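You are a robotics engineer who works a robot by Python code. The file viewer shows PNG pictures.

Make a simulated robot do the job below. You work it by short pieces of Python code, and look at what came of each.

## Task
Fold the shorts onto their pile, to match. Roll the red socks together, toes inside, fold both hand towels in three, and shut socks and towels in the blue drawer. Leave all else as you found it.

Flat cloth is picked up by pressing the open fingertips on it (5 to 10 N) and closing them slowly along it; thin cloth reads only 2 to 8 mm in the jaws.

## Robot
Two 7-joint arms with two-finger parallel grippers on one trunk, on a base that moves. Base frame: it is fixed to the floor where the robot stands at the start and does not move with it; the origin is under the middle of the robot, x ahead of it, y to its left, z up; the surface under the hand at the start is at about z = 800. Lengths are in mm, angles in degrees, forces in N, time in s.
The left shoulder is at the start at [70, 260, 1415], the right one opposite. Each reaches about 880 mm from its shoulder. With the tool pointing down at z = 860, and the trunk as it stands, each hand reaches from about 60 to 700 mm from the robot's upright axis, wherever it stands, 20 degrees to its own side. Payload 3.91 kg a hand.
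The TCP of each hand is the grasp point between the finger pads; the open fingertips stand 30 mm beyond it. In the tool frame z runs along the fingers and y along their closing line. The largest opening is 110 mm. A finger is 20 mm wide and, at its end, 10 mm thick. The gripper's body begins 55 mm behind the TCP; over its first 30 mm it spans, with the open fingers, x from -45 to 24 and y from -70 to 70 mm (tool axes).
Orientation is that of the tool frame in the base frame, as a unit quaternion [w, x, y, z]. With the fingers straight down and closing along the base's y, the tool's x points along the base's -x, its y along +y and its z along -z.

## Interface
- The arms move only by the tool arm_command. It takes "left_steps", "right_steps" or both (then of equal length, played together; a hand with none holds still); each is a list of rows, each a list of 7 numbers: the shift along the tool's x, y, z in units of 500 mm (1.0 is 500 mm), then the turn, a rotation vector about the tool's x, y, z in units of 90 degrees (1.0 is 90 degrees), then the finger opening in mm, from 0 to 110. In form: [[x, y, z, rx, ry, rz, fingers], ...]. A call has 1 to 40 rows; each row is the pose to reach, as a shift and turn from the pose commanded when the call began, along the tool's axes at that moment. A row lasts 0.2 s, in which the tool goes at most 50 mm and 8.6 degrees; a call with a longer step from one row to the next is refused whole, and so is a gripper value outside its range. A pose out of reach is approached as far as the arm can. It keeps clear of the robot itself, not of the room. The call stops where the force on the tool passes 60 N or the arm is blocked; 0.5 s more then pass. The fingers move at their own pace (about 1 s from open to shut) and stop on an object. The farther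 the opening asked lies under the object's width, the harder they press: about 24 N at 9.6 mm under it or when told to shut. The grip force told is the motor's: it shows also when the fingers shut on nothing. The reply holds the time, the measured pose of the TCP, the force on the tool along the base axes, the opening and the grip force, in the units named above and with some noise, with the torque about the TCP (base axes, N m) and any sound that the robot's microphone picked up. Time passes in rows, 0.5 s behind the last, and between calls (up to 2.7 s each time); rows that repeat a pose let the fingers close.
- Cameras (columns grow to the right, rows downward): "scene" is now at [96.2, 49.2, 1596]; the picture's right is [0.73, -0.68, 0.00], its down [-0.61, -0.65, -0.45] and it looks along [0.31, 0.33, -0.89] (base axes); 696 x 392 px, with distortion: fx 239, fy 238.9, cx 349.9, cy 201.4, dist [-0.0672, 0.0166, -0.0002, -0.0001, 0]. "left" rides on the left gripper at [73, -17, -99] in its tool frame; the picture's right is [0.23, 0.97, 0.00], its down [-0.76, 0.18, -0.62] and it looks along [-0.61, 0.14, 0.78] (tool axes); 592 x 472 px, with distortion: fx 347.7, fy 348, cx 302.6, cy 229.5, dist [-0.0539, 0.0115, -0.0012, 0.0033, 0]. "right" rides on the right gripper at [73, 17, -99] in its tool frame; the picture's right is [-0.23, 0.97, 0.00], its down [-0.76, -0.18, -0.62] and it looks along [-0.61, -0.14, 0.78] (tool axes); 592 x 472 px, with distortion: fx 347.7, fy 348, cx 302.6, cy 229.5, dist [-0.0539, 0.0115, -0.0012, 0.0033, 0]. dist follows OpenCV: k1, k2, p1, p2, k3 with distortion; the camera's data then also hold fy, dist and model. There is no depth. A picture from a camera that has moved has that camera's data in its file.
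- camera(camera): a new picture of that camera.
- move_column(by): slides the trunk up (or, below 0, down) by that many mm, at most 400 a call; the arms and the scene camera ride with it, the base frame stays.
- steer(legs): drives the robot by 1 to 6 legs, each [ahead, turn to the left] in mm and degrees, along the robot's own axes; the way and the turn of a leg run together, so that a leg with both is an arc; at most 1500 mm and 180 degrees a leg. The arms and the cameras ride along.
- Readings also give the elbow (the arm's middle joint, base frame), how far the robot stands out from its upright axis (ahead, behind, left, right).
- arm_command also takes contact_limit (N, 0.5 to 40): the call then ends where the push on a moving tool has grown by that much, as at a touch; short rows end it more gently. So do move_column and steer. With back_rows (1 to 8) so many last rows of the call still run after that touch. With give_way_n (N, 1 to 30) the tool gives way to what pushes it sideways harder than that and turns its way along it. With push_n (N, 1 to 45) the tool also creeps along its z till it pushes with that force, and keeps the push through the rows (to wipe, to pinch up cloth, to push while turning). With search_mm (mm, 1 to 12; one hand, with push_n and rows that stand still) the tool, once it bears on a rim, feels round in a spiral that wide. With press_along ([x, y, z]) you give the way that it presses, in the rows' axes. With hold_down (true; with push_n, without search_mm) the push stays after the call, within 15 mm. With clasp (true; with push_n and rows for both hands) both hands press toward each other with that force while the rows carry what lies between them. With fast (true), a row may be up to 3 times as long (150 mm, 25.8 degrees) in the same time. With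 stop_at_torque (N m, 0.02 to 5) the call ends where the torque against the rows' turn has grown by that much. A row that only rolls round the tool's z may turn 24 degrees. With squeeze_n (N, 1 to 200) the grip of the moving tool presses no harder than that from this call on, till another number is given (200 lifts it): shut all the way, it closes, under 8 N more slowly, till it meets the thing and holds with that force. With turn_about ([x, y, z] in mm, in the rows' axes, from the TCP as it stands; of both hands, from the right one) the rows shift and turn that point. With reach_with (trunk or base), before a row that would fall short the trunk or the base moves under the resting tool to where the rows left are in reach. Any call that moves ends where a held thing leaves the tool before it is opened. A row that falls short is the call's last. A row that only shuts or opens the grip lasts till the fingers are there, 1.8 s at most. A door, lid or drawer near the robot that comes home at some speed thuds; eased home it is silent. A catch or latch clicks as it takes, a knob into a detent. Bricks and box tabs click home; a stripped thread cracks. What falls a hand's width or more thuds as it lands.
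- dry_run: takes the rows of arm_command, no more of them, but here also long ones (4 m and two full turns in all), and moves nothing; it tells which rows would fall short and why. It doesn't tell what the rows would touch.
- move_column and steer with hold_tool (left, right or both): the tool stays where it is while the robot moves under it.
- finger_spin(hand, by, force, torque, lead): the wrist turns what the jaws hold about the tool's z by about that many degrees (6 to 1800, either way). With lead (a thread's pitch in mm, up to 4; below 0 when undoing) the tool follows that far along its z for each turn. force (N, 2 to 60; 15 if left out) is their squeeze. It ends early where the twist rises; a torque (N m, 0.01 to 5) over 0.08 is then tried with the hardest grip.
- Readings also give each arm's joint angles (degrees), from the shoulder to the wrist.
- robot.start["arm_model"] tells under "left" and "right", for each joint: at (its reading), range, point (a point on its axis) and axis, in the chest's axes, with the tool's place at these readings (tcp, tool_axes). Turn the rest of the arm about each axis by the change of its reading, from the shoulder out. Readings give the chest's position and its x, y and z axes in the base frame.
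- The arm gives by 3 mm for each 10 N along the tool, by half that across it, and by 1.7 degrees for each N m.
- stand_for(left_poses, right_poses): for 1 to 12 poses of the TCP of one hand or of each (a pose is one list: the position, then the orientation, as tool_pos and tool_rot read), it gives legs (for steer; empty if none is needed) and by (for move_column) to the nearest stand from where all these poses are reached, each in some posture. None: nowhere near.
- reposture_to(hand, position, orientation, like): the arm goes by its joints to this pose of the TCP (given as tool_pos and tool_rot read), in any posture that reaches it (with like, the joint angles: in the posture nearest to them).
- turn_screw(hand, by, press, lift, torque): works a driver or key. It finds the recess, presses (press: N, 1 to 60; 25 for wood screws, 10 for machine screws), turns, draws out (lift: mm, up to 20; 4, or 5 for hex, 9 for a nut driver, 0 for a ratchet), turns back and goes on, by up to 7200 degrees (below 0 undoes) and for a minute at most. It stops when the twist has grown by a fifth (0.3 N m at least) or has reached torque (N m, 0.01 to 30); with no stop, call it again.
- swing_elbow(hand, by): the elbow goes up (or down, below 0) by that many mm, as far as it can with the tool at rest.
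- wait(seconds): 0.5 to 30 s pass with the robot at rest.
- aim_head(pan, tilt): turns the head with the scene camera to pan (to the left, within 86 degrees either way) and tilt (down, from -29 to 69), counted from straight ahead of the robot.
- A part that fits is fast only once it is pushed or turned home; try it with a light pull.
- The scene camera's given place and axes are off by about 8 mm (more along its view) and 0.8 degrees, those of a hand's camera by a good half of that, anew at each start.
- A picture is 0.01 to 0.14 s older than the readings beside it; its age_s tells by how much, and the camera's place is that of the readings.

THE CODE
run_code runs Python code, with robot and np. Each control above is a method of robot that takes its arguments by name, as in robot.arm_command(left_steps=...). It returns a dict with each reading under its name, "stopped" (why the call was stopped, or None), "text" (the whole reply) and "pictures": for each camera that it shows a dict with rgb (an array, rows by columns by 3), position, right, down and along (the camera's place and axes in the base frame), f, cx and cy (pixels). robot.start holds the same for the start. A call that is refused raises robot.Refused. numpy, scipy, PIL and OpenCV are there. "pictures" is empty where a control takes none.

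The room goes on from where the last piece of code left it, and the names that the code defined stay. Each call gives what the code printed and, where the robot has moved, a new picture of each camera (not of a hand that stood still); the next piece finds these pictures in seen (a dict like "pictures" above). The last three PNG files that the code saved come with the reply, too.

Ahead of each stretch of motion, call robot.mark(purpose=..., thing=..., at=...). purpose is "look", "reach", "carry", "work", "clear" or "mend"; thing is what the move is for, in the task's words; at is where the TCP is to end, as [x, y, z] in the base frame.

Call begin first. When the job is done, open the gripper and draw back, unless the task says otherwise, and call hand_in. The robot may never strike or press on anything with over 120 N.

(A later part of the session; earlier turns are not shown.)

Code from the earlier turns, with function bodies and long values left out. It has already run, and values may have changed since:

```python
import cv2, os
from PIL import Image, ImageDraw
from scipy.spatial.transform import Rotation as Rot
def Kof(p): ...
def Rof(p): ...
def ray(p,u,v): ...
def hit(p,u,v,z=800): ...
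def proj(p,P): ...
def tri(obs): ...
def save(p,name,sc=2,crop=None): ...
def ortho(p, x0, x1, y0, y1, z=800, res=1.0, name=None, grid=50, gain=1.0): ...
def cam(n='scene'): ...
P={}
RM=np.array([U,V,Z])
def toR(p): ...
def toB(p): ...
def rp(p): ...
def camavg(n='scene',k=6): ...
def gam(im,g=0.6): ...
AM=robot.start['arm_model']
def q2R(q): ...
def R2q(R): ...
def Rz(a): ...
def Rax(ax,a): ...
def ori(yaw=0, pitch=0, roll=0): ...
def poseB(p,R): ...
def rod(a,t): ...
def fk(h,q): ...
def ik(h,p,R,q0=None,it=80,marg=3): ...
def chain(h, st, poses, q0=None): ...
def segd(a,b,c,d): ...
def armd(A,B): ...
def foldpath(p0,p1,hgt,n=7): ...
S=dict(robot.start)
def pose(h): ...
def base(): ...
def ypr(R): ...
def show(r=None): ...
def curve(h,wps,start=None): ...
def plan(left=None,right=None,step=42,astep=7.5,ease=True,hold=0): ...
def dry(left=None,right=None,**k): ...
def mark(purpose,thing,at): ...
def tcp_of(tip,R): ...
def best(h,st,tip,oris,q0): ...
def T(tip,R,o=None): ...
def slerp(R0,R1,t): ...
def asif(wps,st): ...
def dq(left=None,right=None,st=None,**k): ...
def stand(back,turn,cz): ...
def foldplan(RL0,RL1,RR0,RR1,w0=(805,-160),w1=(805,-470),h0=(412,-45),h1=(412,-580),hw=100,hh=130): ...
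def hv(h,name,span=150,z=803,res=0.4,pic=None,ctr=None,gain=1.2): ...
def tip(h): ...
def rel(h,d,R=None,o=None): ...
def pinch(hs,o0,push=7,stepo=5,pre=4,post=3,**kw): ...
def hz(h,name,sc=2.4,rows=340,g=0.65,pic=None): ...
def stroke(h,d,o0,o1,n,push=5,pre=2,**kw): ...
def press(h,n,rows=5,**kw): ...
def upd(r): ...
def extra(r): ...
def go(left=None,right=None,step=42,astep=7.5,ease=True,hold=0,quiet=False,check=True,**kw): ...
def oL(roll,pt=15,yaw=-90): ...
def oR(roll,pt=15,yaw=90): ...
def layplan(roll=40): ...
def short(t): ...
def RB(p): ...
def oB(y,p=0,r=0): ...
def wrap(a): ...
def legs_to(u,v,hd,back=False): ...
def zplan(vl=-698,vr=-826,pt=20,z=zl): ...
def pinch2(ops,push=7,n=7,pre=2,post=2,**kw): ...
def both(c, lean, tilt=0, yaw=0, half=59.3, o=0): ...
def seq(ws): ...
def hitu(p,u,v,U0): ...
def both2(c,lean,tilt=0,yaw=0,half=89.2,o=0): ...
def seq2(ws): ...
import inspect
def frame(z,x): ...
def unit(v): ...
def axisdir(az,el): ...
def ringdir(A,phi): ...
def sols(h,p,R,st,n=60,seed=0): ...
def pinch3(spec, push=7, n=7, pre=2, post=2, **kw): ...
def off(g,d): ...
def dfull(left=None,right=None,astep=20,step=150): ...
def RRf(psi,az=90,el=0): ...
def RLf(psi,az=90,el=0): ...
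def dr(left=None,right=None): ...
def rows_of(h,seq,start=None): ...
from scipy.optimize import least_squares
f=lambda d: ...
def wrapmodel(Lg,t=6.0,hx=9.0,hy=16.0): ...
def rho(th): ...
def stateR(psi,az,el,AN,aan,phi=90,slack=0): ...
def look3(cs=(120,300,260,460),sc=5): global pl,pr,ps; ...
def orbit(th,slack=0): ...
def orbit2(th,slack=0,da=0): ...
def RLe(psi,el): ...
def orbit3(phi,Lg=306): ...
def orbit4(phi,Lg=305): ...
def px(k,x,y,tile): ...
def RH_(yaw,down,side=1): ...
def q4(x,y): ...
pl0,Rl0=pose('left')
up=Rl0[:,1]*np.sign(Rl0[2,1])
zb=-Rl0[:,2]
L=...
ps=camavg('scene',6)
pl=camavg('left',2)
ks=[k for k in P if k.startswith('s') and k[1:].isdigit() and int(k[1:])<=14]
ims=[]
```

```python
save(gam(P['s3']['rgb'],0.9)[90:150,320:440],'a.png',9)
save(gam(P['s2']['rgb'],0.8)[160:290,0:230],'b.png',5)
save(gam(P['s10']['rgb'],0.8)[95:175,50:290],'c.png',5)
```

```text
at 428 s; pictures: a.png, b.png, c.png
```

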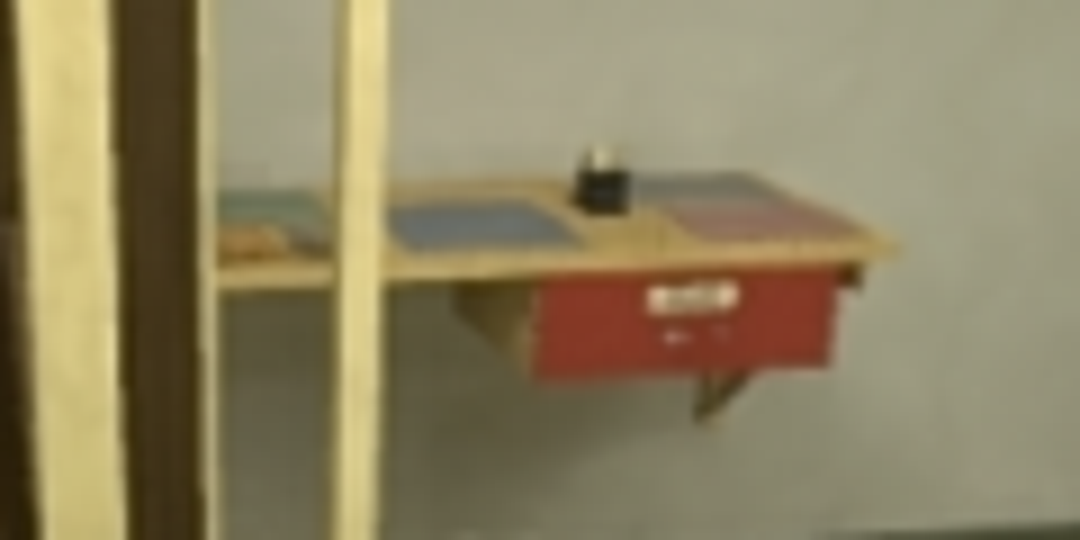

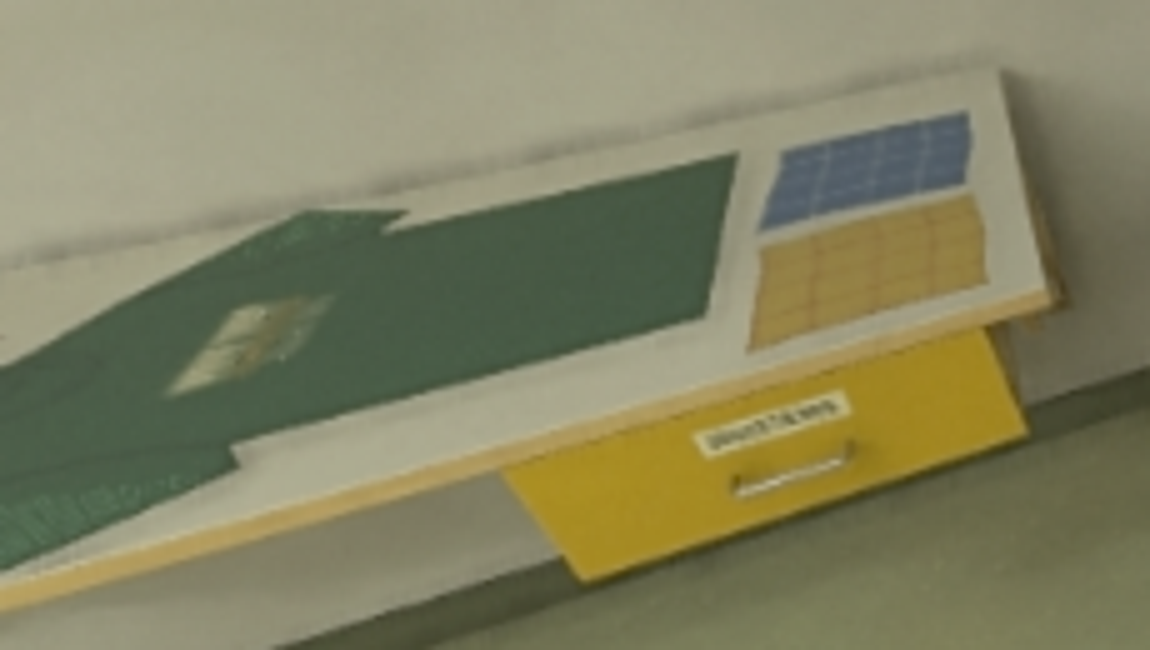

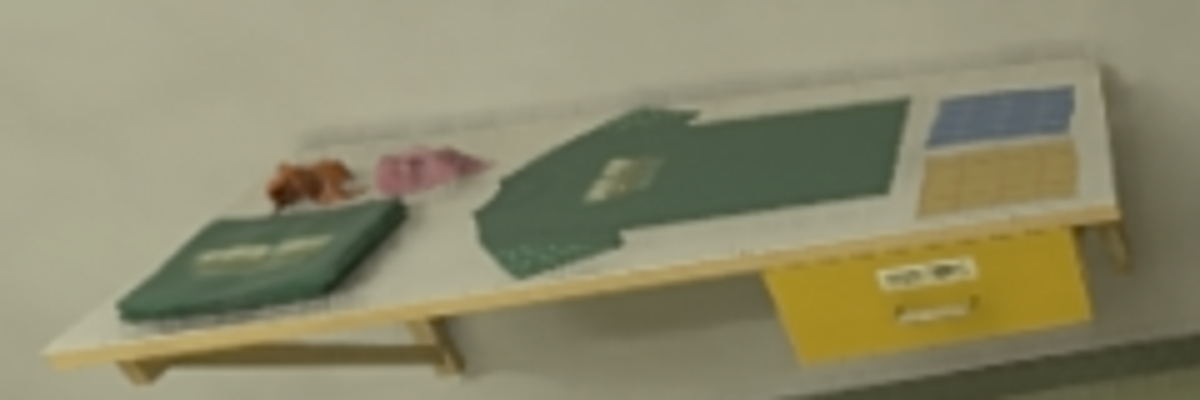

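```python
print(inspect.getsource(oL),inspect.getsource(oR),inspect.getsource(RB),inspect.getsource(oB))
print([k for k in S if 'stand' in k or 'out' in k or 'reach' in k], {k:S[k] for k in S if 'stand' in k or 'out' in k})
st=(base()[0],base()[1],base()[2],1410)
for h,sg in(('left',1),('right',-1)):
    p_=np.array([st[0]+350,st[1]+sg*170,990]); R_=ori(-sg*25,35,0)
    o=sols(h,p_,R_,st,40); o.sort(key=lambda s:s[1][1][2])
    for q,pp in o[::max(1,len(o)//4)]: print(h,q.round(),'elb',(pp[1]-[st[0],st[1],0]).round())
```

```text
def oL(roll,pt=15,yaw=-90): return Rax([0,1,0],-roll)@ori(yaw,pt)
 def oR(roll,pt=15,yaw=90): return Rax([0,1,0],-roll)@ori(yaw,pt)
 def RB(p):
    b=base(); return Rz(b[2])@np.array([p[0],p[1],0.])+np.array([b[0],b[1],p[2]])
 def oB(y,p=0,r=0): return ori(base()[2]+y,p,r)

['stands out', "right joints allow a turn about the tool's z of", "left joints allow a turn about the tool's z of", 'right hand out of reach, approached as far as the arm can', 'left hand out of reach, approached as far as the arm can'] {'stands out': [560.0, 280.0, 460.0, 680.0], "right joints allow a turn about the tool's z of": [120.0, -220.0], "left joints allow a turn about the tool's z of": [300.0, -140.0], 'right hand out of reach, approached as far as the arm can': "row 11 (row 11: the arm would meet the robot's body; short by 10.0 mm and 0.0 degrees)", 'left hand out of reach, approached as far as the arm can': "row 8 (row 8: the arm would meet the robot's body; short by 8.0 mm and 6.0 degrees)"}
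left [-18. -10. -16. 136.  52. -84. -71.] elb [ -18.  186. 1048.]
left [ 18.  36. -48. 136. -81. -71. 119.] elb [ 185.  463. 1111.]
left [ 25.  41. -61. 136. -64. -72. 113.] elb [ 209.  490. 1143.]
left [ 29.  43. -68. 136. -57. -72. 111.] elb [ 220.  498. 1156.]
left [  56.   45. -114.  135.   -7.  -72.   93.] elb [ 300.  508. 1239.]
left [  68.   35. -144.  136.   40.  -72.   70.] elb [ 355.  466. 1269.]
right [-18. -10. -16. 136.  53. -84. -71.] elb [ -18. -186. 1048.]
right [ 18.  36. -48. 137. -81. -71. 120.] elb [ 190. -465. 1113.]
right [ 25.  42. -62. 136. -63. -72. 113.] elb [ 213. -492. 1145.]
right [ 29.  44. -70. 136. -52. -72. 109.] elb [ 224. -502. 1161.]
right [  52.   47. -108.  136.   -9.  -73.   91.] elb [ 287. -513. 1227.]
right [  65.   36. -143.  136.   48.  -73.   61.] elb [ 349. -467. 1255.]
at 428 s; pictures: none, as the robot has not moved
```

```python
def R2q(R):
    x,y,z,w=Rot.from_matrix(R).as_quat(); return [float(w),float(x),float(y),float(z)]
def repo(h,p,R,like):
    r=upd(robot.reposture_to(hand=h,position=[float(x) for x in toB(p)],orientation=R2q(RM.T@R),like=[float(x) for x in like])); return r
mark('clear','red socks',pose('left')[0]+[0,0,180])
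r=upd(robot.move_column(by=180))
for h,sg in(('left',1),('right',-1)):
    p_=RB([370,sg*220,985]); R_=oB(0,35,0)
    (q,e,pp),=chain(h,base(),[(p_,R_)],[-8,3,-10,128,15,-85,0]); print(h,q.round(),e,pp[1].round())
    mark('reach','hand towels',p_)
    r=repo(h,p_,R_,q)
    if r['stopped']: break
show(r); print(S['stands out'])
mark('look','hand towels',pose('right')[0])
upd(robot.aim_head(pan=-86,tilt=28))
P['s24']=camavg('scene',8); save(gam(P['s24']['rgb'],0.85),'a.png',2)
```

```text
left [ -1.  35. -34. 134. -31. -85.  78.] 0.38263019182602837 [-272.  565. 1089.]
right [ -1.  35. -34. 134. -31. -85.  78.] 0.34489196776812164 [-268. -360. 1087.]
left [ 11.4 323.9 985.1] ypr [ 0.5 35.  -0.2] open 67.1 grip 0.2 F [ 0.1 -0.2  0.7] elb [-269.  567. 1089.] q [ -1.  35. -34. 134. -33. -85.  80.]
right [  13.5 -116.8  984.8] ypr [ 0.3 35.   0. ] open 54.8 grip 0.1 F [ 1.2 -0.6 -0.3] elb [-271. -359. 1088.] q [ -2.  35. -34. 134. -32. -84.  78.]
base (np.float64(-357.7), np.float64(101.9), 0.3, 1409.3) t 435.8
[400.0, 280.0, 540.0, 540.0]
at 438 s; pictures: scene, right, left, a.png
```

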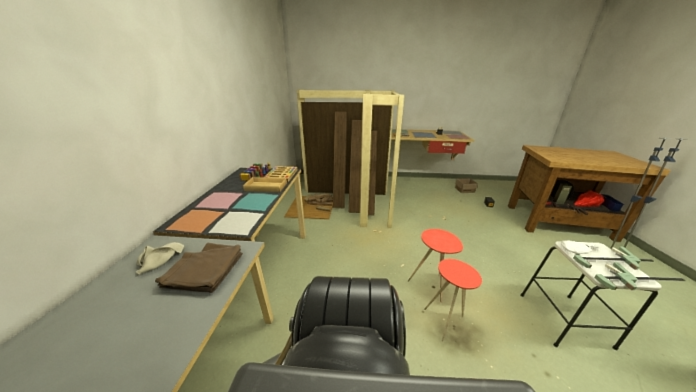

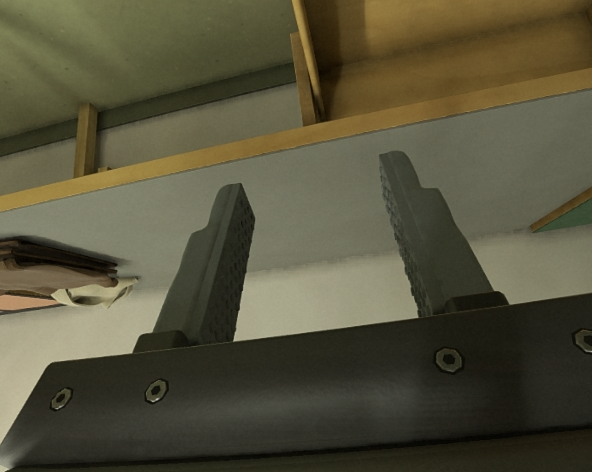

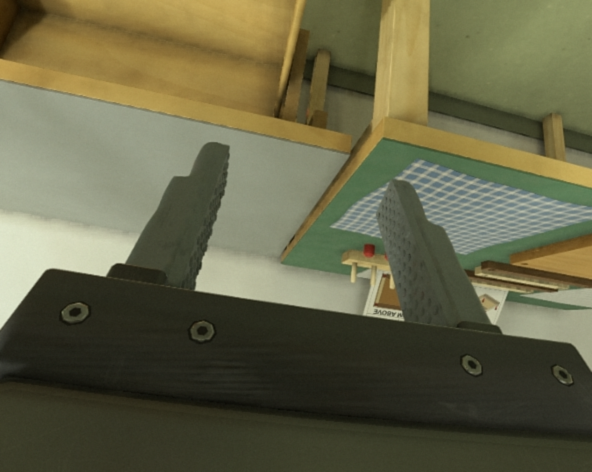

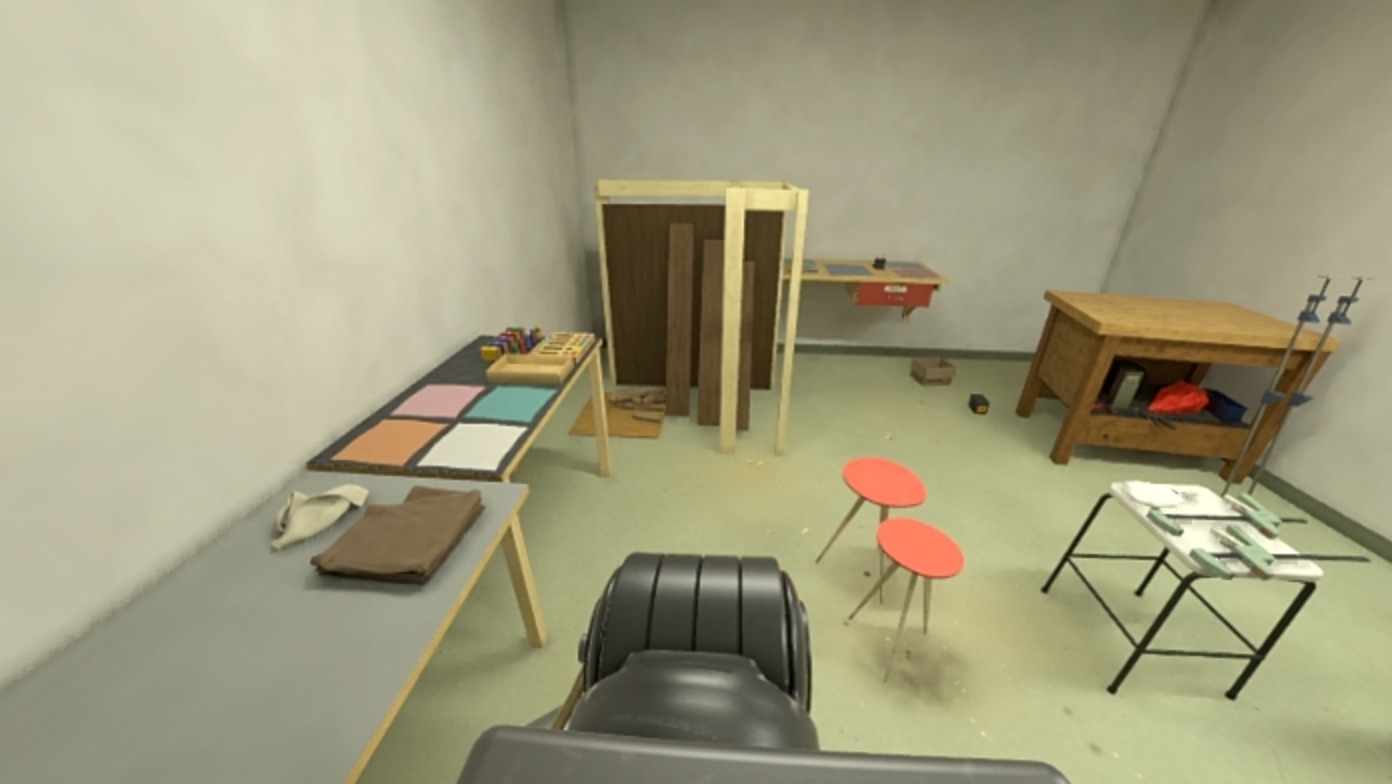

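```python
s=rp(P['s24'])
def f2(x,y,z=0): return hit(s,x/2-.5,y/2-.5,z).round()
pts={'rack post1':(727,452),'rack post2':(780,453),'rack far-right':(770,388),'rack left':(615,385),'plank':(745,430),'stoolA leg1':(817,562),'stoolA leg2':(882,602),'stoolB leg1':(850,618),'stoolB leg2':(886,682),'stoolB leg3':(926,632),
'white leg1':(1046,590),'white leg2':(1112,692),'white leg3':(1232,696),'white leg4':(1140,595),'bench leg1':(1060,462),'bench leg2':(1023,415),'bench leg3':(1235,480),'box':(935,384),'black thing':(980,412),'black table leg':(605,475),'grey leg':(540,645),'wall':(850,353),'wall2':(1000,360),'board':(658,436)}
for k,v in pts.items(): print(k,f2(*v))
for z in(450,500,600): print(z,'seat A',f2(884,482,z),f2(843,475,z),f2(926,490,z),'seat B',f2(920,548,z),f2(877,540,z),f2(963,556,z))
s3=rp(P['s3'])
print('seatA',tri([(s,884/2-.5,482/2-.5),(s3,281*1.5,(406-261)*1.5)]),'seatB',tri([(s,920/2-.5,548/2-.5),(s3,298*1.5,(425-261)*1.5)]))
print('shelf corner',f2(947,281,800),tri([(s,947/2-.5,281/2-.5),(s3,320+897/9,90+243/9)]))
ortho(s,-3400,1000,-4200,400,z=0,res=4.5,name='a.png',grid=500,gain=1.1)
save(gam(P['s24']['rgb'],0.9)[115:170,380:490],'b.png',10)
```

```text
rack post1 [ -290. -2452.     0.]
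rack post2 [ -615. -2463.     0.]
rack far-right [ -606. -3367.     0.]
rack left [  613. -3335.     0.]
plank [ -403. -2721.     0.]
stoolA leg1 [ -718. -1584.     0.]
stoolA leg2 [ -959. -1375.     0.]
stoolB leg1 [ -810. -1289.     0.]
stoolB leg2 [ -887. -1024.    -0.]
stoolB leg3 [-1097. -1237.     0.]
white leg1 [-1693. -1467.     0.]
white leg2 [-1682. -1016.     0.]
white leg3 [-2100. -1022.     0.]
white leg4 [-2095. -1454.     0.]
bench leg1 [-2332. -2466.     0.]
bench leg2 [-2409. -3059.     0.]
bench leg3 [-3300. -2334.    -0.]
box [-1944. -3538.     0.]
black thing [-2108. -3083.    -0.]
black table leg [  401. -2166.     0.]
grey leg [  388. -1084.     0.]
wall [-1386. -4155.     0.]
wall2 [-2741. -4102.     0.]
board [  160. -2606.     0.]
450 seat A [ -940. -1601.   450.] [ -780. -1640.   450.] [-1097. -1557.   450.] seat B [ -968. -1231.   450.] [ -828. -1263.   450.] [-1103. -1200.   450.]
500 seat A [ -913. -1534.   500.] [ -760. -1571.   500.] [-1064. -1492.   500.] seat B [ -940. -1180.   500.] [ -806. -1210.   500.] [-1070. -1150.   500.]
600 seat A [ -860. -1399.   600.] [ -720. -1433.   600.] [ -997. -1361.   600.] seat B [ -884. -1076.   600.] [ -762. -1104.   600.] [-1003. -1049.   600.]
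seatA (array([ -922.8, -1557.5,   478.5]), [3.2361425194440443, 3.2361425194443973]) seatB (array([ -964.1, -1223.7,   450.2]), [5.385672406945153, 5.385672406945474])
shelf corner [-1904. -3664.   800.] (array([-1798.5, -3422.9,   854.7]), [0.6828559074287254, 0.6828559074288819])
at 438 s; pictures: a.png, b.png
```

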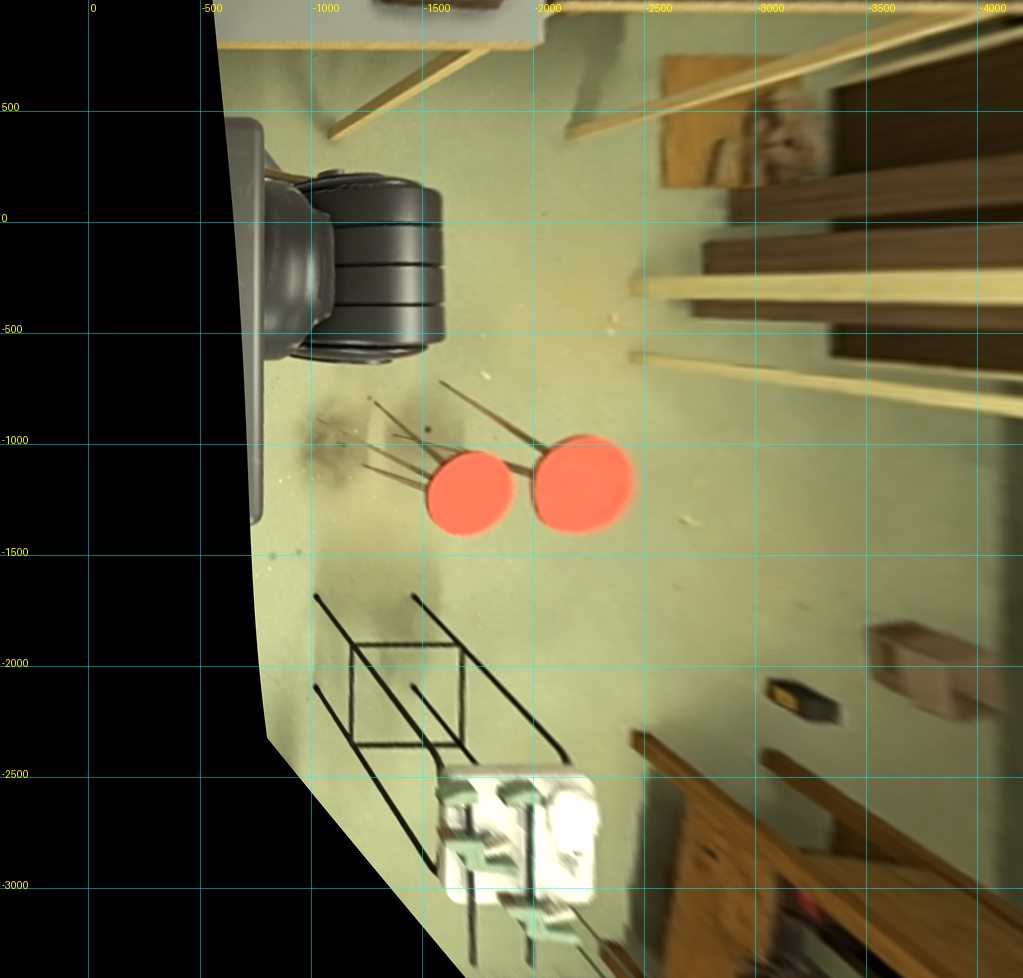

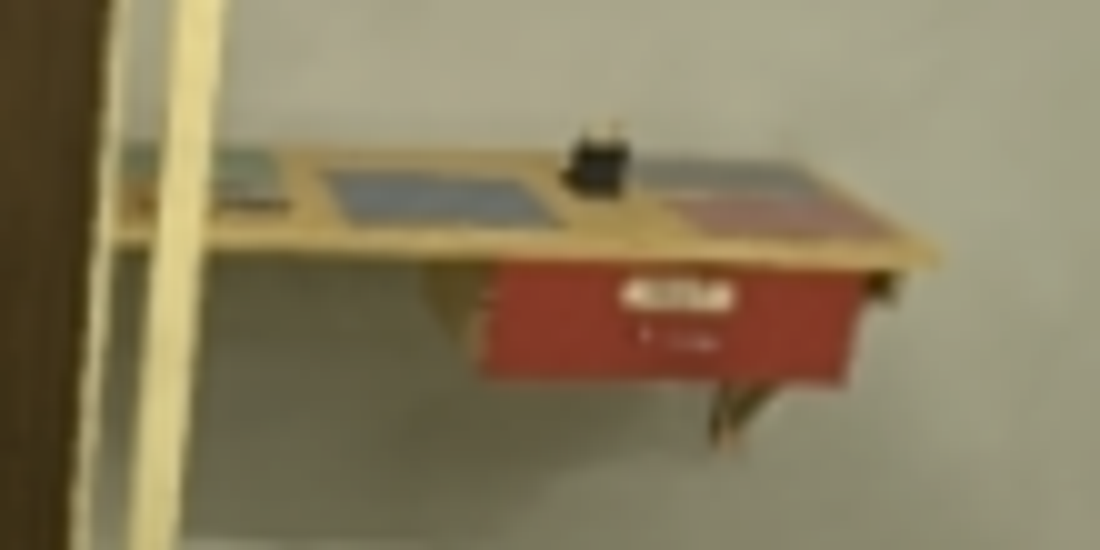

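```python
mark('reach','hand towels',pose('left')[0])
for h in('left','right'):
    r=upd(robot.swing_elbow(hand=h,by=-45))
show(r); print(S['stands out'])
```

```text
left [ 11.2 324.3 985. ] ypr [ 0.6 34.9 -0.3] open 67.1 grip 0.1 F [ 0.1 -0.6  0.9] elb [-324.  466. 1045.] q [-10.  16.  -9. 134. -57. -84.  75.]
right [  13.6 -115.6  985.2] ypr [ 0.6 34.9 -0. ] open 54.8 grip 0.0 F [ 1.7 -0.8 -0.3] elb [-323. -259. 1045.] q [-10.  16.  -9. 134. -56. -84.  73.]
base (np.float64(-357.7), np.float64(101.9), 0.3, 1409.2) t 440.0
[400.0, 280.0, 430.0, 430.0]
at 440 s; pictures: scene
```

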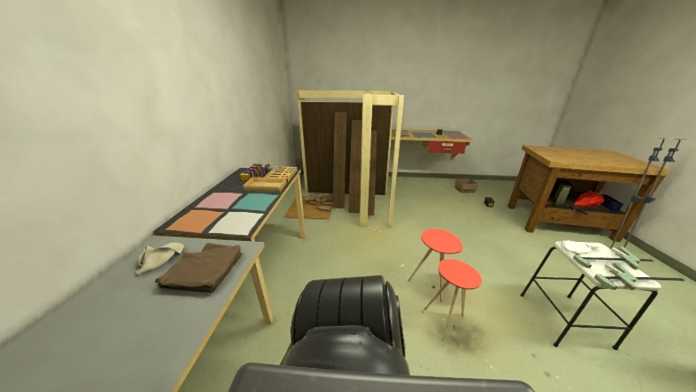

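```python
def family(h,p,R,st=None,n=120):
    st=st or base(); o=sols(h,p,R,st,n); Rc=Rz(st[2]); c=np.array([st[0],st[1],0]); sg=1 if h=='left' else -1
    out=[(q,(Rc.T@(pp[1]-c))*[1,sg,1]) for q,pp in o]; out.sort(key=lambda x:x[1][1]); return out
def ikE(h,p,R,ey,q0,st=None):
    st=st or base(); Rc=Rz(st[2]); c=np.array([st[0],st[1],st[3]]); sg=1 if h=='left' else -1
    pc=Rc.T@(np.array(p,float)-c); Rr_=Rc.T@R; lo,hi=np.array(AM[h]['range']).T
    def f(q):
        t,Rt,pts,_=fk(h,q); return np.r_[t-pc,300*Rot.from_matrix(Rr_@Rt.T).as_rotvec(),0.05*(sg*pts[3][1]-ey)]
    s_=least_squares(f,np.clip(q0,lo+3,hi-3),bounds=(lo+2,hi-2)); t,Rt,pts,_=fk(h,s_.x)
    return s_.x,np.linalg.norm(s_.fun[:6]),pts[3]*[1,sg,1]
for ey in(330,300,270,250):
    print(ey,[x.round() if hasattr(x,'round') else x for x in ikE('left',*pose('left'),ey,S['left_joint angles'])])
for x_,y_,z_,pt in((400,220,985,35),(420,200,960,25),(380,180,950,30)):
    print(x_,y_,z_,[x.round() for x in ikE('left',RB([x_,y_,z_]),oB(0,pt,0),275,[-5,3,-10,125,5,-88,5])])
```

```text
330 [array([-11.,  11.,  -3., 134., -62., -84.,  72.]), np.float64(0.0), array([  26.,  330., -370.])]
300 [array([-12.,   6.,   2., 134., -69., -84.,  71.]), np.float64(0.0), array([  24.,  300., -375.])]
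270 [array([-12.,   1.,   8., 134., -75., -83.,  70.]), np.float64(0.0), array([  25.,  270., -377.])]
250 [array([-11.,  -2.,  11., 134., -79., -83.,  70.]), np.float64(0.0), array([  27.,  250., -377.])]
400 220 985 [array([ -7.,   2.,   6., 130., -73., -84.,  70.]), np.float64(0.0), array([  55.,  275., -379.])]
420 200 960 [array([ -5.,   3.,  -6., 122., -31., -92.,  37.]), np.float64(0.0), array([  65.,  275., -379.])]
380 180 950 [array([ -4.,   7.,  -9., 124., -82., -89.,  93.]), np.float64(0.0), array([  75.,  302., -377.])]
at 440 s; pictures: none, as the robot has not moved
```

```python
for h,sg in(('left',1),('right',-1)):
    p_=RB([400,sg*230,975]); R_=oB(0,42,0)
    q,e,el=ikE(h,p_,R_,268,S[h+'_joint angles']); print(h,q.round(),round(e,1),el.round())
    if e<1 and el[1]<285:
        mark('reach','hand towels',p_); r=repo(h,p_,R_,q)
show(r); print(S['stands out'])
if max(S['stands out'][2:])<385:
    upd(robot.aim_head(pan=0,tilt=42))
    lg=legs_to(-270,-1180,-87); print(lg)
    mark('reach','hand towels',[-1300,-3300,975])
    r=upd(robot.steer(legs=lg[:2])); show(r)
    P['s25']=camavg('scene',6); save(gam(P['s25']['rgb'],0.85),'a.png',2)
```

```text
left [ 45.  39. -87. 128. -82. -85. 170.] 0.6 [ 294.  474. -219.]
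right [ 45.  39. -88. 128. -82. -85. 170.] 0.5 [ 294.  474. -219.]
left [ 11.2 324.3 985. ] ypr [ 0.6 34.9 -0.3] open 67.1 grip 0.1 F [ 0.1 -0.6  0.9] elb [-324.  466. 1045.] q [-10.  16.  -9. 134. -57. -84.  75.]
right [  13.6 -115.6  985.2] ypr [ 0.6 34.9 -0. ] open 54.8 grip 0.0 F [ 1.7 -0.8 -0.3] elb [-323. -259. 1045.] q [-10.  16.  -9. 134. -56. -84.  73.]
base (np.float64(-357.7), np.float64(101.9), 0.3, 1409.2) t 440.0
[400.0, 280.0, 430.0, 430.0]
at 440 s; pictures: none, as the robot has not moved
```

```python
for y_,pt in((230,42),(250,45),(255,55)):
    p_=RB([400,y_,975]); R_=oB(0,pt,0)
    q,e,el=ikE('left',p_,R_,268,[-8,2,-3,128,0,-70,0]); print(y_,pt,q.round(),round(e,1),el.round())
```

```text
230 42 [-17.   3. -17. 129.  35. -66. -22.] 0.0 [ -15.  268. -370.]
250 45 [-21.   2.  -6. 129.  10. -62.  -5.] 0.0 [ -37.  268. -364.]
255 55 [-26.   1.  -3. 127.   4. -46.  -1.] 0.0 [ -65.  268. -355.]
at 440 s; pictures: none, as the robot has not moved
```

```python
for h,sg in(('left',1),('right',-1)):
    p_=RB([400,sg*245,975]); R_=oB(0,43,0)
    q,e,el=ikE(h,p_,R_,268,[-20,2,-6,129,10,-62,-5]); print(h,q.round(),round(e,1),el.round())
    if e<1 and el[1]<285:
        mark('reach','hand towels',p_); r=repo(h,p_,R_,q)
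show(r); print(S['stands out'])
if max(S['stands out'][2:])<385:
    upd(robot.aim_head(pan=0,tilt=42))
    lg=legs_to(-270,-1180,-87); print(lg)
    mark('reach','hand towels',[-1300,-3300,975])
    r=upd(robot.steer(legs=lg[:2])); show(r)
    P['s25']=camavg('scene',6); save(gam(P['s25']['rgb'],0.85),'a.png',2)
```

```text
left [-20.   2.  -9. 129.  17. -66. -10.] 0.0 [ -29.  268. -366.]
right [-20.   2.  -9. 129.  18. -66. -10.] 0.0 [ -29.  268. -367.]
left [ 40.9 349.  975. ] ypr [ 0.3 43.  -0. ] open 67.1 grip 0.1 F [-0.  -0.1  1. ] elb [-388.  369. 1043.] q [-20.   2.  -9. 129.  19. -65. -11.]
right [  43.9 -141.   975. ] ypr [ 0.1 43.   0.4] open 54.8 grip 0.0 F [ 1.5 -1.2 -0.4] elb [-386. -170. 1043.] q [-20.   3.  -8. 129.  14. -66.  -7.]
base (np.float64(-357.7), np.float64(101.9), 0.3, 1409.3) t 444.5
[430.0, 280.0, 320.0, 330.0]
[[0, -86.38626082955805], [1284.8964549721507, 0], [0, -0.9137391704419429]]
left [   34.5 -1555.1   974.2] ypr [-84.6  42.9  -0.1] open 67.1 grip 0.0 F [-0.3 -0.1  0.7] elb [   18. -1125.  1043.] q [-20.   2.  -9. 129.  19. -65. -11.]
right [ -453.6 -1600.2   974.3] ypr [-84.4  42.8  -0.2] open 54.8 grip 0.1 F [-0.8 -1.8 -0.6] elb [ -513. -1174.  1043.] q [-20.   2.  -8. 129.  16. -66. -10.]
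base (np.float64(-244.7), np.float64(-1173.6), -85.0, 1409.2) t 456.4
at 456 s; pictures: scene, right, left, a.png
```

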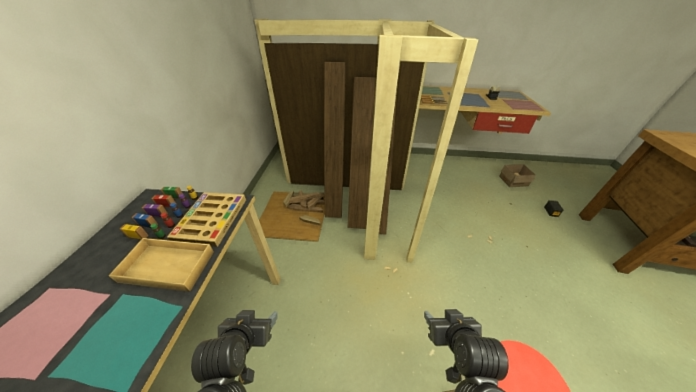

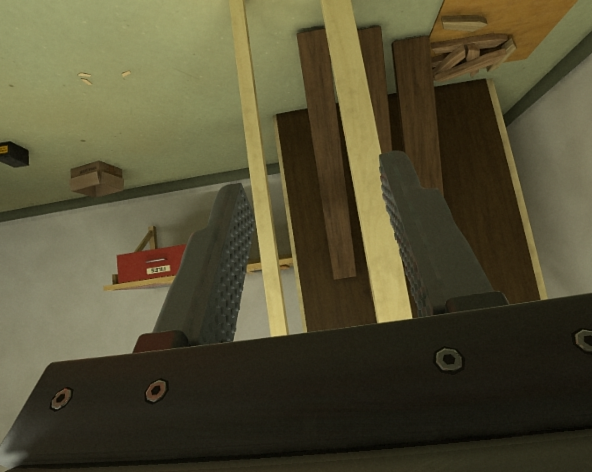

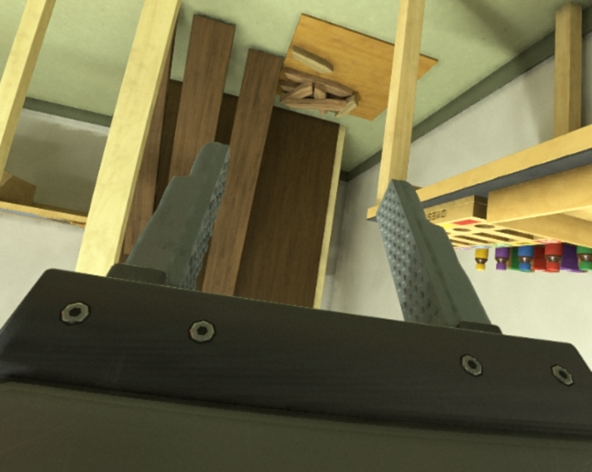

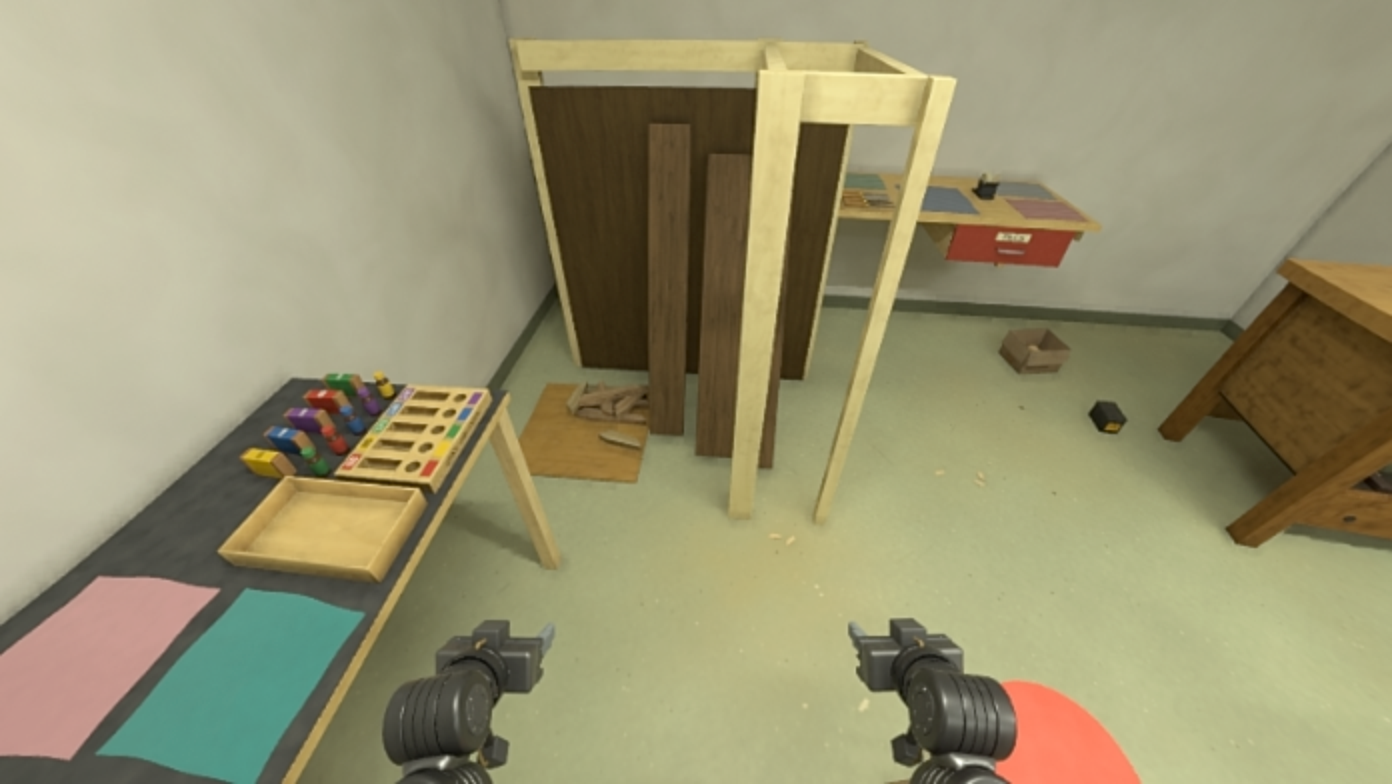

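```python
p=camavg('scene',16); P['s25']=p; s=rp(p)
save(gam(p['rgb'],0.9)[78:140,410:556],'a.png',9)
print('post2',f2(820,523),'post1',f2(740,518),'seat edge',f2(1018,682,470),f2(1090,715,470),f2(1140,783,470),'box',f2(1018,372),f2(1060,370),'batt',f2(1100,432),'bench',f2(1243,545),f2(1170,440))
print('corner',tri([(s,1101/2-.5,225/2-.5),(rp(P['s24']),947/2-.5,281/2-.5)]))
ortho(s,-2000,-700,-4200,-3450,z=810,res=1.2,name='b.png',grid=100,gain=1.2)
pr=camavg('right',8); save(np.ascontiguousarray(gam(pr['rgb'],0.7)[220:300,90:200][::-1,::-1]),'c.png',8)
```

```text
post2 [ -613. -2443.     0.] post1 [ -294. -2442.     0.] seat edge [ -913. -1723.   470.] [-1046. -1664.   470.] [-1086. -1548.   470.] box [-1836. -3529.     0.] [-2096. -3572.     0.] batt [-2062. -3071.     0.] bench [-2316. -2454.     0.] [-2397. -3042.     0.]
corner (array([-1845.1, -3523.1,   839.8]), [7.8876696532445365, 7.887669653244748])
at 456 s; pictures: a.png, b.png, c.png
```

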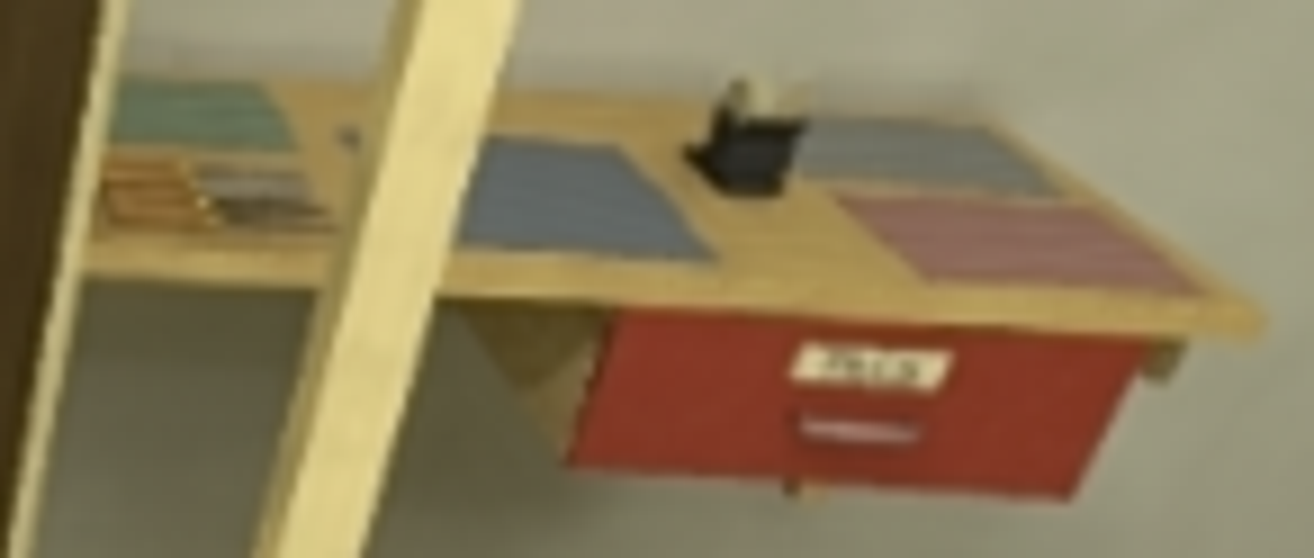

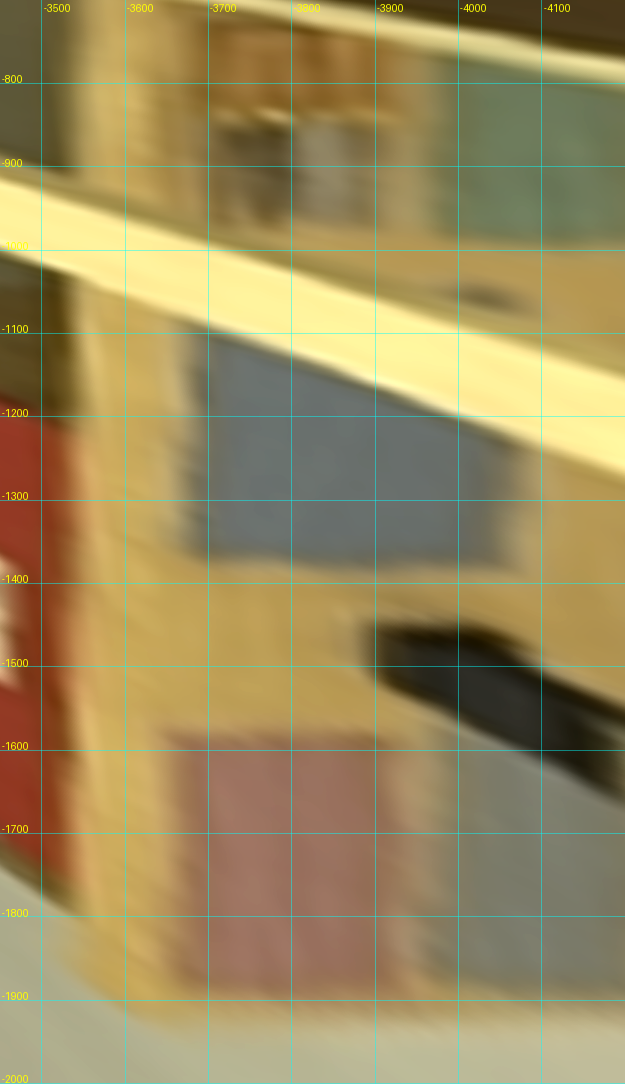

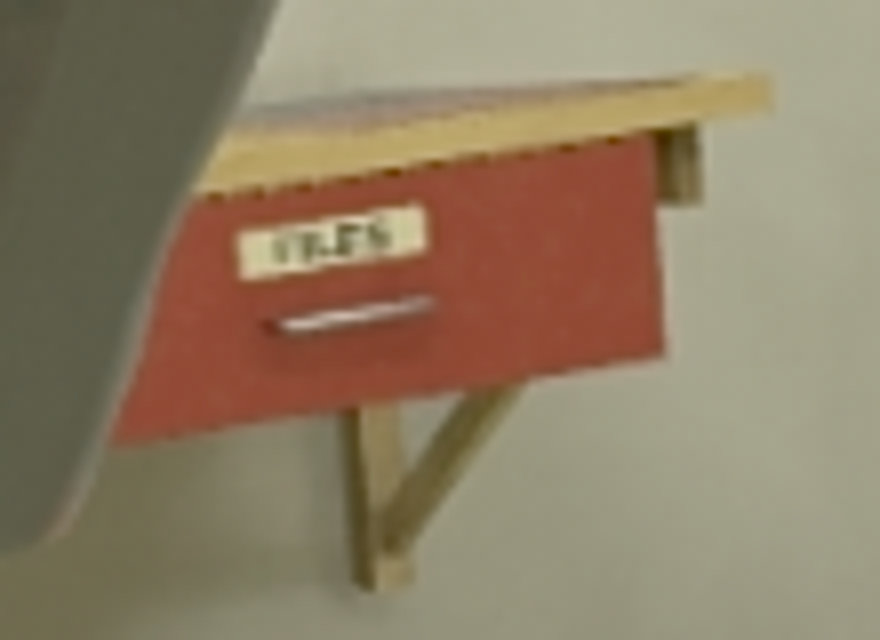

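```python
def simlegs(legs,st=None,ds=15):
    u,v,h=(st or base())[:3]; out=[(u,v,h)]
    for a,t in legs:
        n=int(max(abs(a)/ds,abs(t)/1.5,1))
        for k in range(n):
            hm=np.radians(h+t/n/2); u+=a/n*np.cos(hm); v+=a/n*np.sin(hm); h+=t/n; out.append((u,v,h))
    return np.array(out)
LOW={'foot1':(-718,-1584,10),'foot3':(-1055,-1715,15),'seat':(-925,-1560,160),'footB':(-810,-1289,10),'footB2':(-887,-1024,10),'box':(-1850,-3545,20),'batt':(-2080,-3100,40),'bench':(-2330,-2470,50)}
HIGH={'post1':(-294,-2455,48),'post2':(-615,-2460,28),'post3':(-606,-3367,30)}
def clear(legs,st=None,front=430,half=325,hw=315):
    tr=simlegs(legs,st); res={}
    for k,(x,y,r_) in {**LOW,**HIGH}.items():
        d=np.hypot(tr[:,0]-x,tr[:,1]-y)-280-r_
        if k in HIGH:
            c,s_=np.cos(np.radians(tr[:,2])),np.sin(np.radians(tr[:,2])); lx=(x-tr[:,0])*c+(y-tr[:,1])*s_; ly=-(x-tr[:,0])*s_+(y-tr[:,1])*c
            d1=np.hypot(np.maximum(0,np.maximum(lx-150,-120-lx)),np.maximum(0,np.abs(ly)-half))-r_
            d2=np.hypot(np.maximum(0,np.maximum(lx-front,-lx)),np.maximum(0,np.abs(ly)-hw))-r_
            d=np.minimum(d,np.minimum(d1,d2))
        res[k]=int(d.min())
    return res,tr[-1].round()
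for lg in([[440,0],[330,-76],[420,0],[560,58]],[[480,0],[270,-76],[520,0],[520,50]],[[470,0],[280,-74],[560,0],[480,45]]):
    print(lg,clear(lg))
```

```text
[[440, 0], [330, -76], [420, 0], [560, 58]] ({'foot1': 91, 'foot3': 88, 'seat': 31, 'footB': 283, 'footB2': 369, 'box': 1049, 'batt': 858, 'bench': 872, 'post1': 79, 'post2': 104, 'post3': 537}, array([-1129., -2404.,  -103.]))
[[480, 0], [270, -76], [520, 0], [520, 50]] ({'foot1': 96, 'foot3': 83, 'seat': 36, 'footB': 283, 'footB2': 369, 'box': 1036, 'batt': 821, 'bench': 810, 'post1': 71, 'post2': 116, 'post3': 619}, array([-1193., -2381.,  -111.]))
[[470, 0], [280, -74], [560, 0], [480, 45]] ({'foot1': 105, 'foot3': 100, 'seat': 51, 'footB': 283, 'footB2': 369, 'box': 1026, 'batt': 810, 'bench': 799, 'post1': 72, 'post2': 106, 'post3': 638}, array([-1204., -2386.,  -114.]))
at 456 s; pictures: none, as the robot has not moved
```

```python
mark('reach','hand towels',[-1650,-3600,975])
r=upd(robot.steer(legs=[[465,0],[280,-75],[560,0],[520,48]])); show(r); print(r['text'][-400:] if r['stopped'] else '')
p=camavg('scene',10); P['s26']=p; save(gam(p['rgb'],0.85),'a.png',2)
```

```text
left [-1158.4 -2867.1   975. ] ypr [-111.9   43.     0.1] open 67.1 grip 0.0 F [-0.4 -0.1  0.8] elb [ -978. -2478.  1043.] q [-20.   2.  -9. 129.  18. -65. -11.]
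right [-1613.4 -2684.6   975. ] ypr [-111.5   43.    -0.2] open 54.8 grip 0.0 F [-1.3 -1.1 -0.8] elb [-1472. -2279.  1043.] q [-20.   2.  -8. 129.  16. -66. -10.]
base (np.float64(-1235.8), np.float64(-2403.8), -112.3, 1409.2) t 468.6
at 469 s; pictures: scene, right, left, a.png
```

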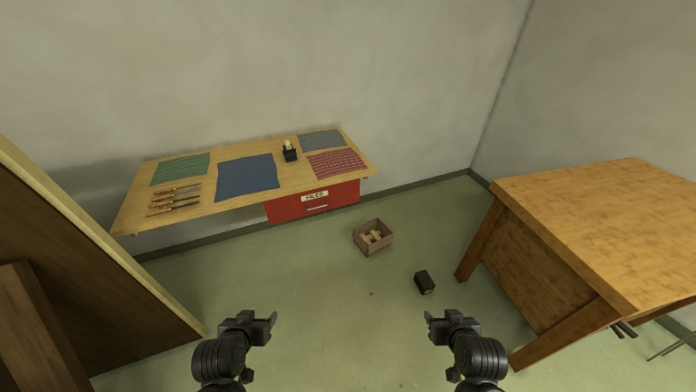

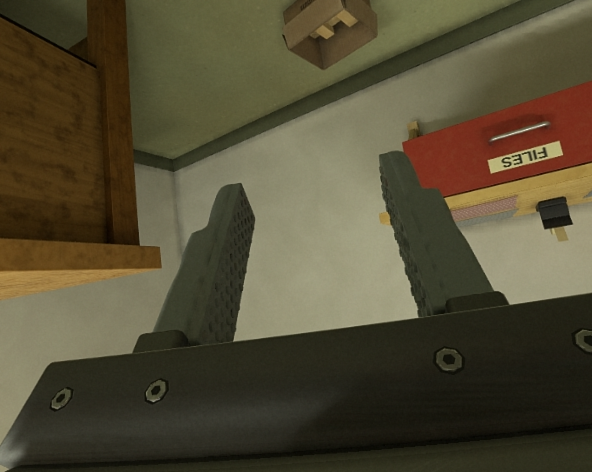

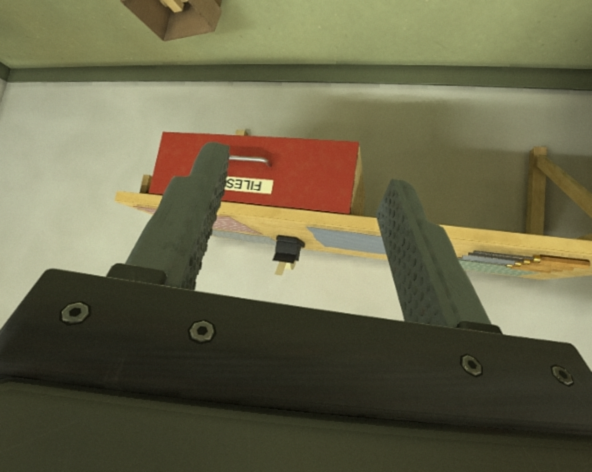

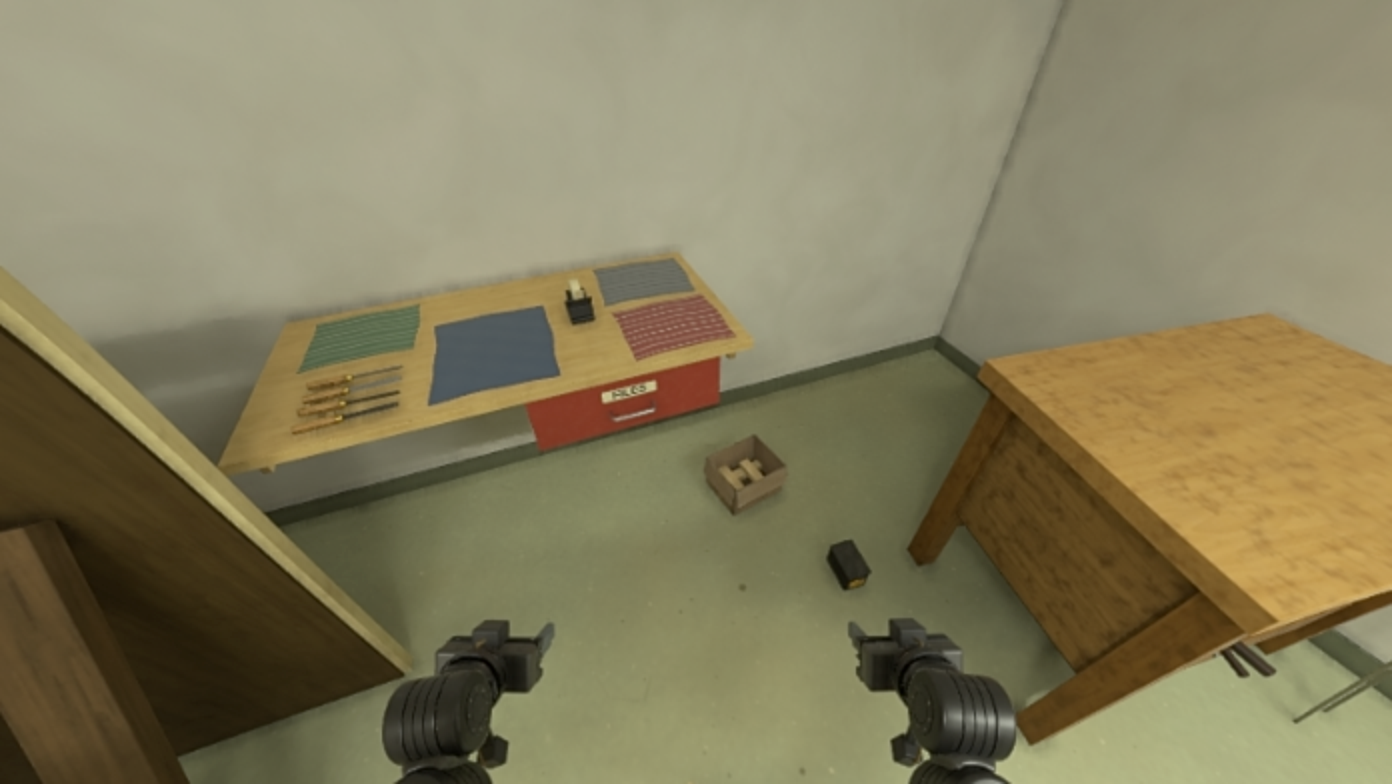

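```python
ims=[]
for k in('s12','s6','s11','s8'):
    p=rp(P[k]); c=proj(p,np.array([[770,-850,820.]]))[0]; x0,y0=int(c[0])-45,int(c[1])-35
    ims.append(cv2.resize(gam(p['rgb'],1.1)[y0:y0+70,x0:x0+90],(630,490),interpolation=cv2.INTER_CUBIC))
Image.fromarray(np.vstack([np.hstack(ims[:2]),np.hstack(ims[2:])])).save('a.png')
save(gam(P['s26']['rgb'],0.9)[115:245,100:390],'b.png',4.5)
save(gam(P['s15']['rgb'],0.8)[150:350,0:270],'c.png',4.5)
```

```text
at 469 s; pictures: a.png, b.png, c.png
```

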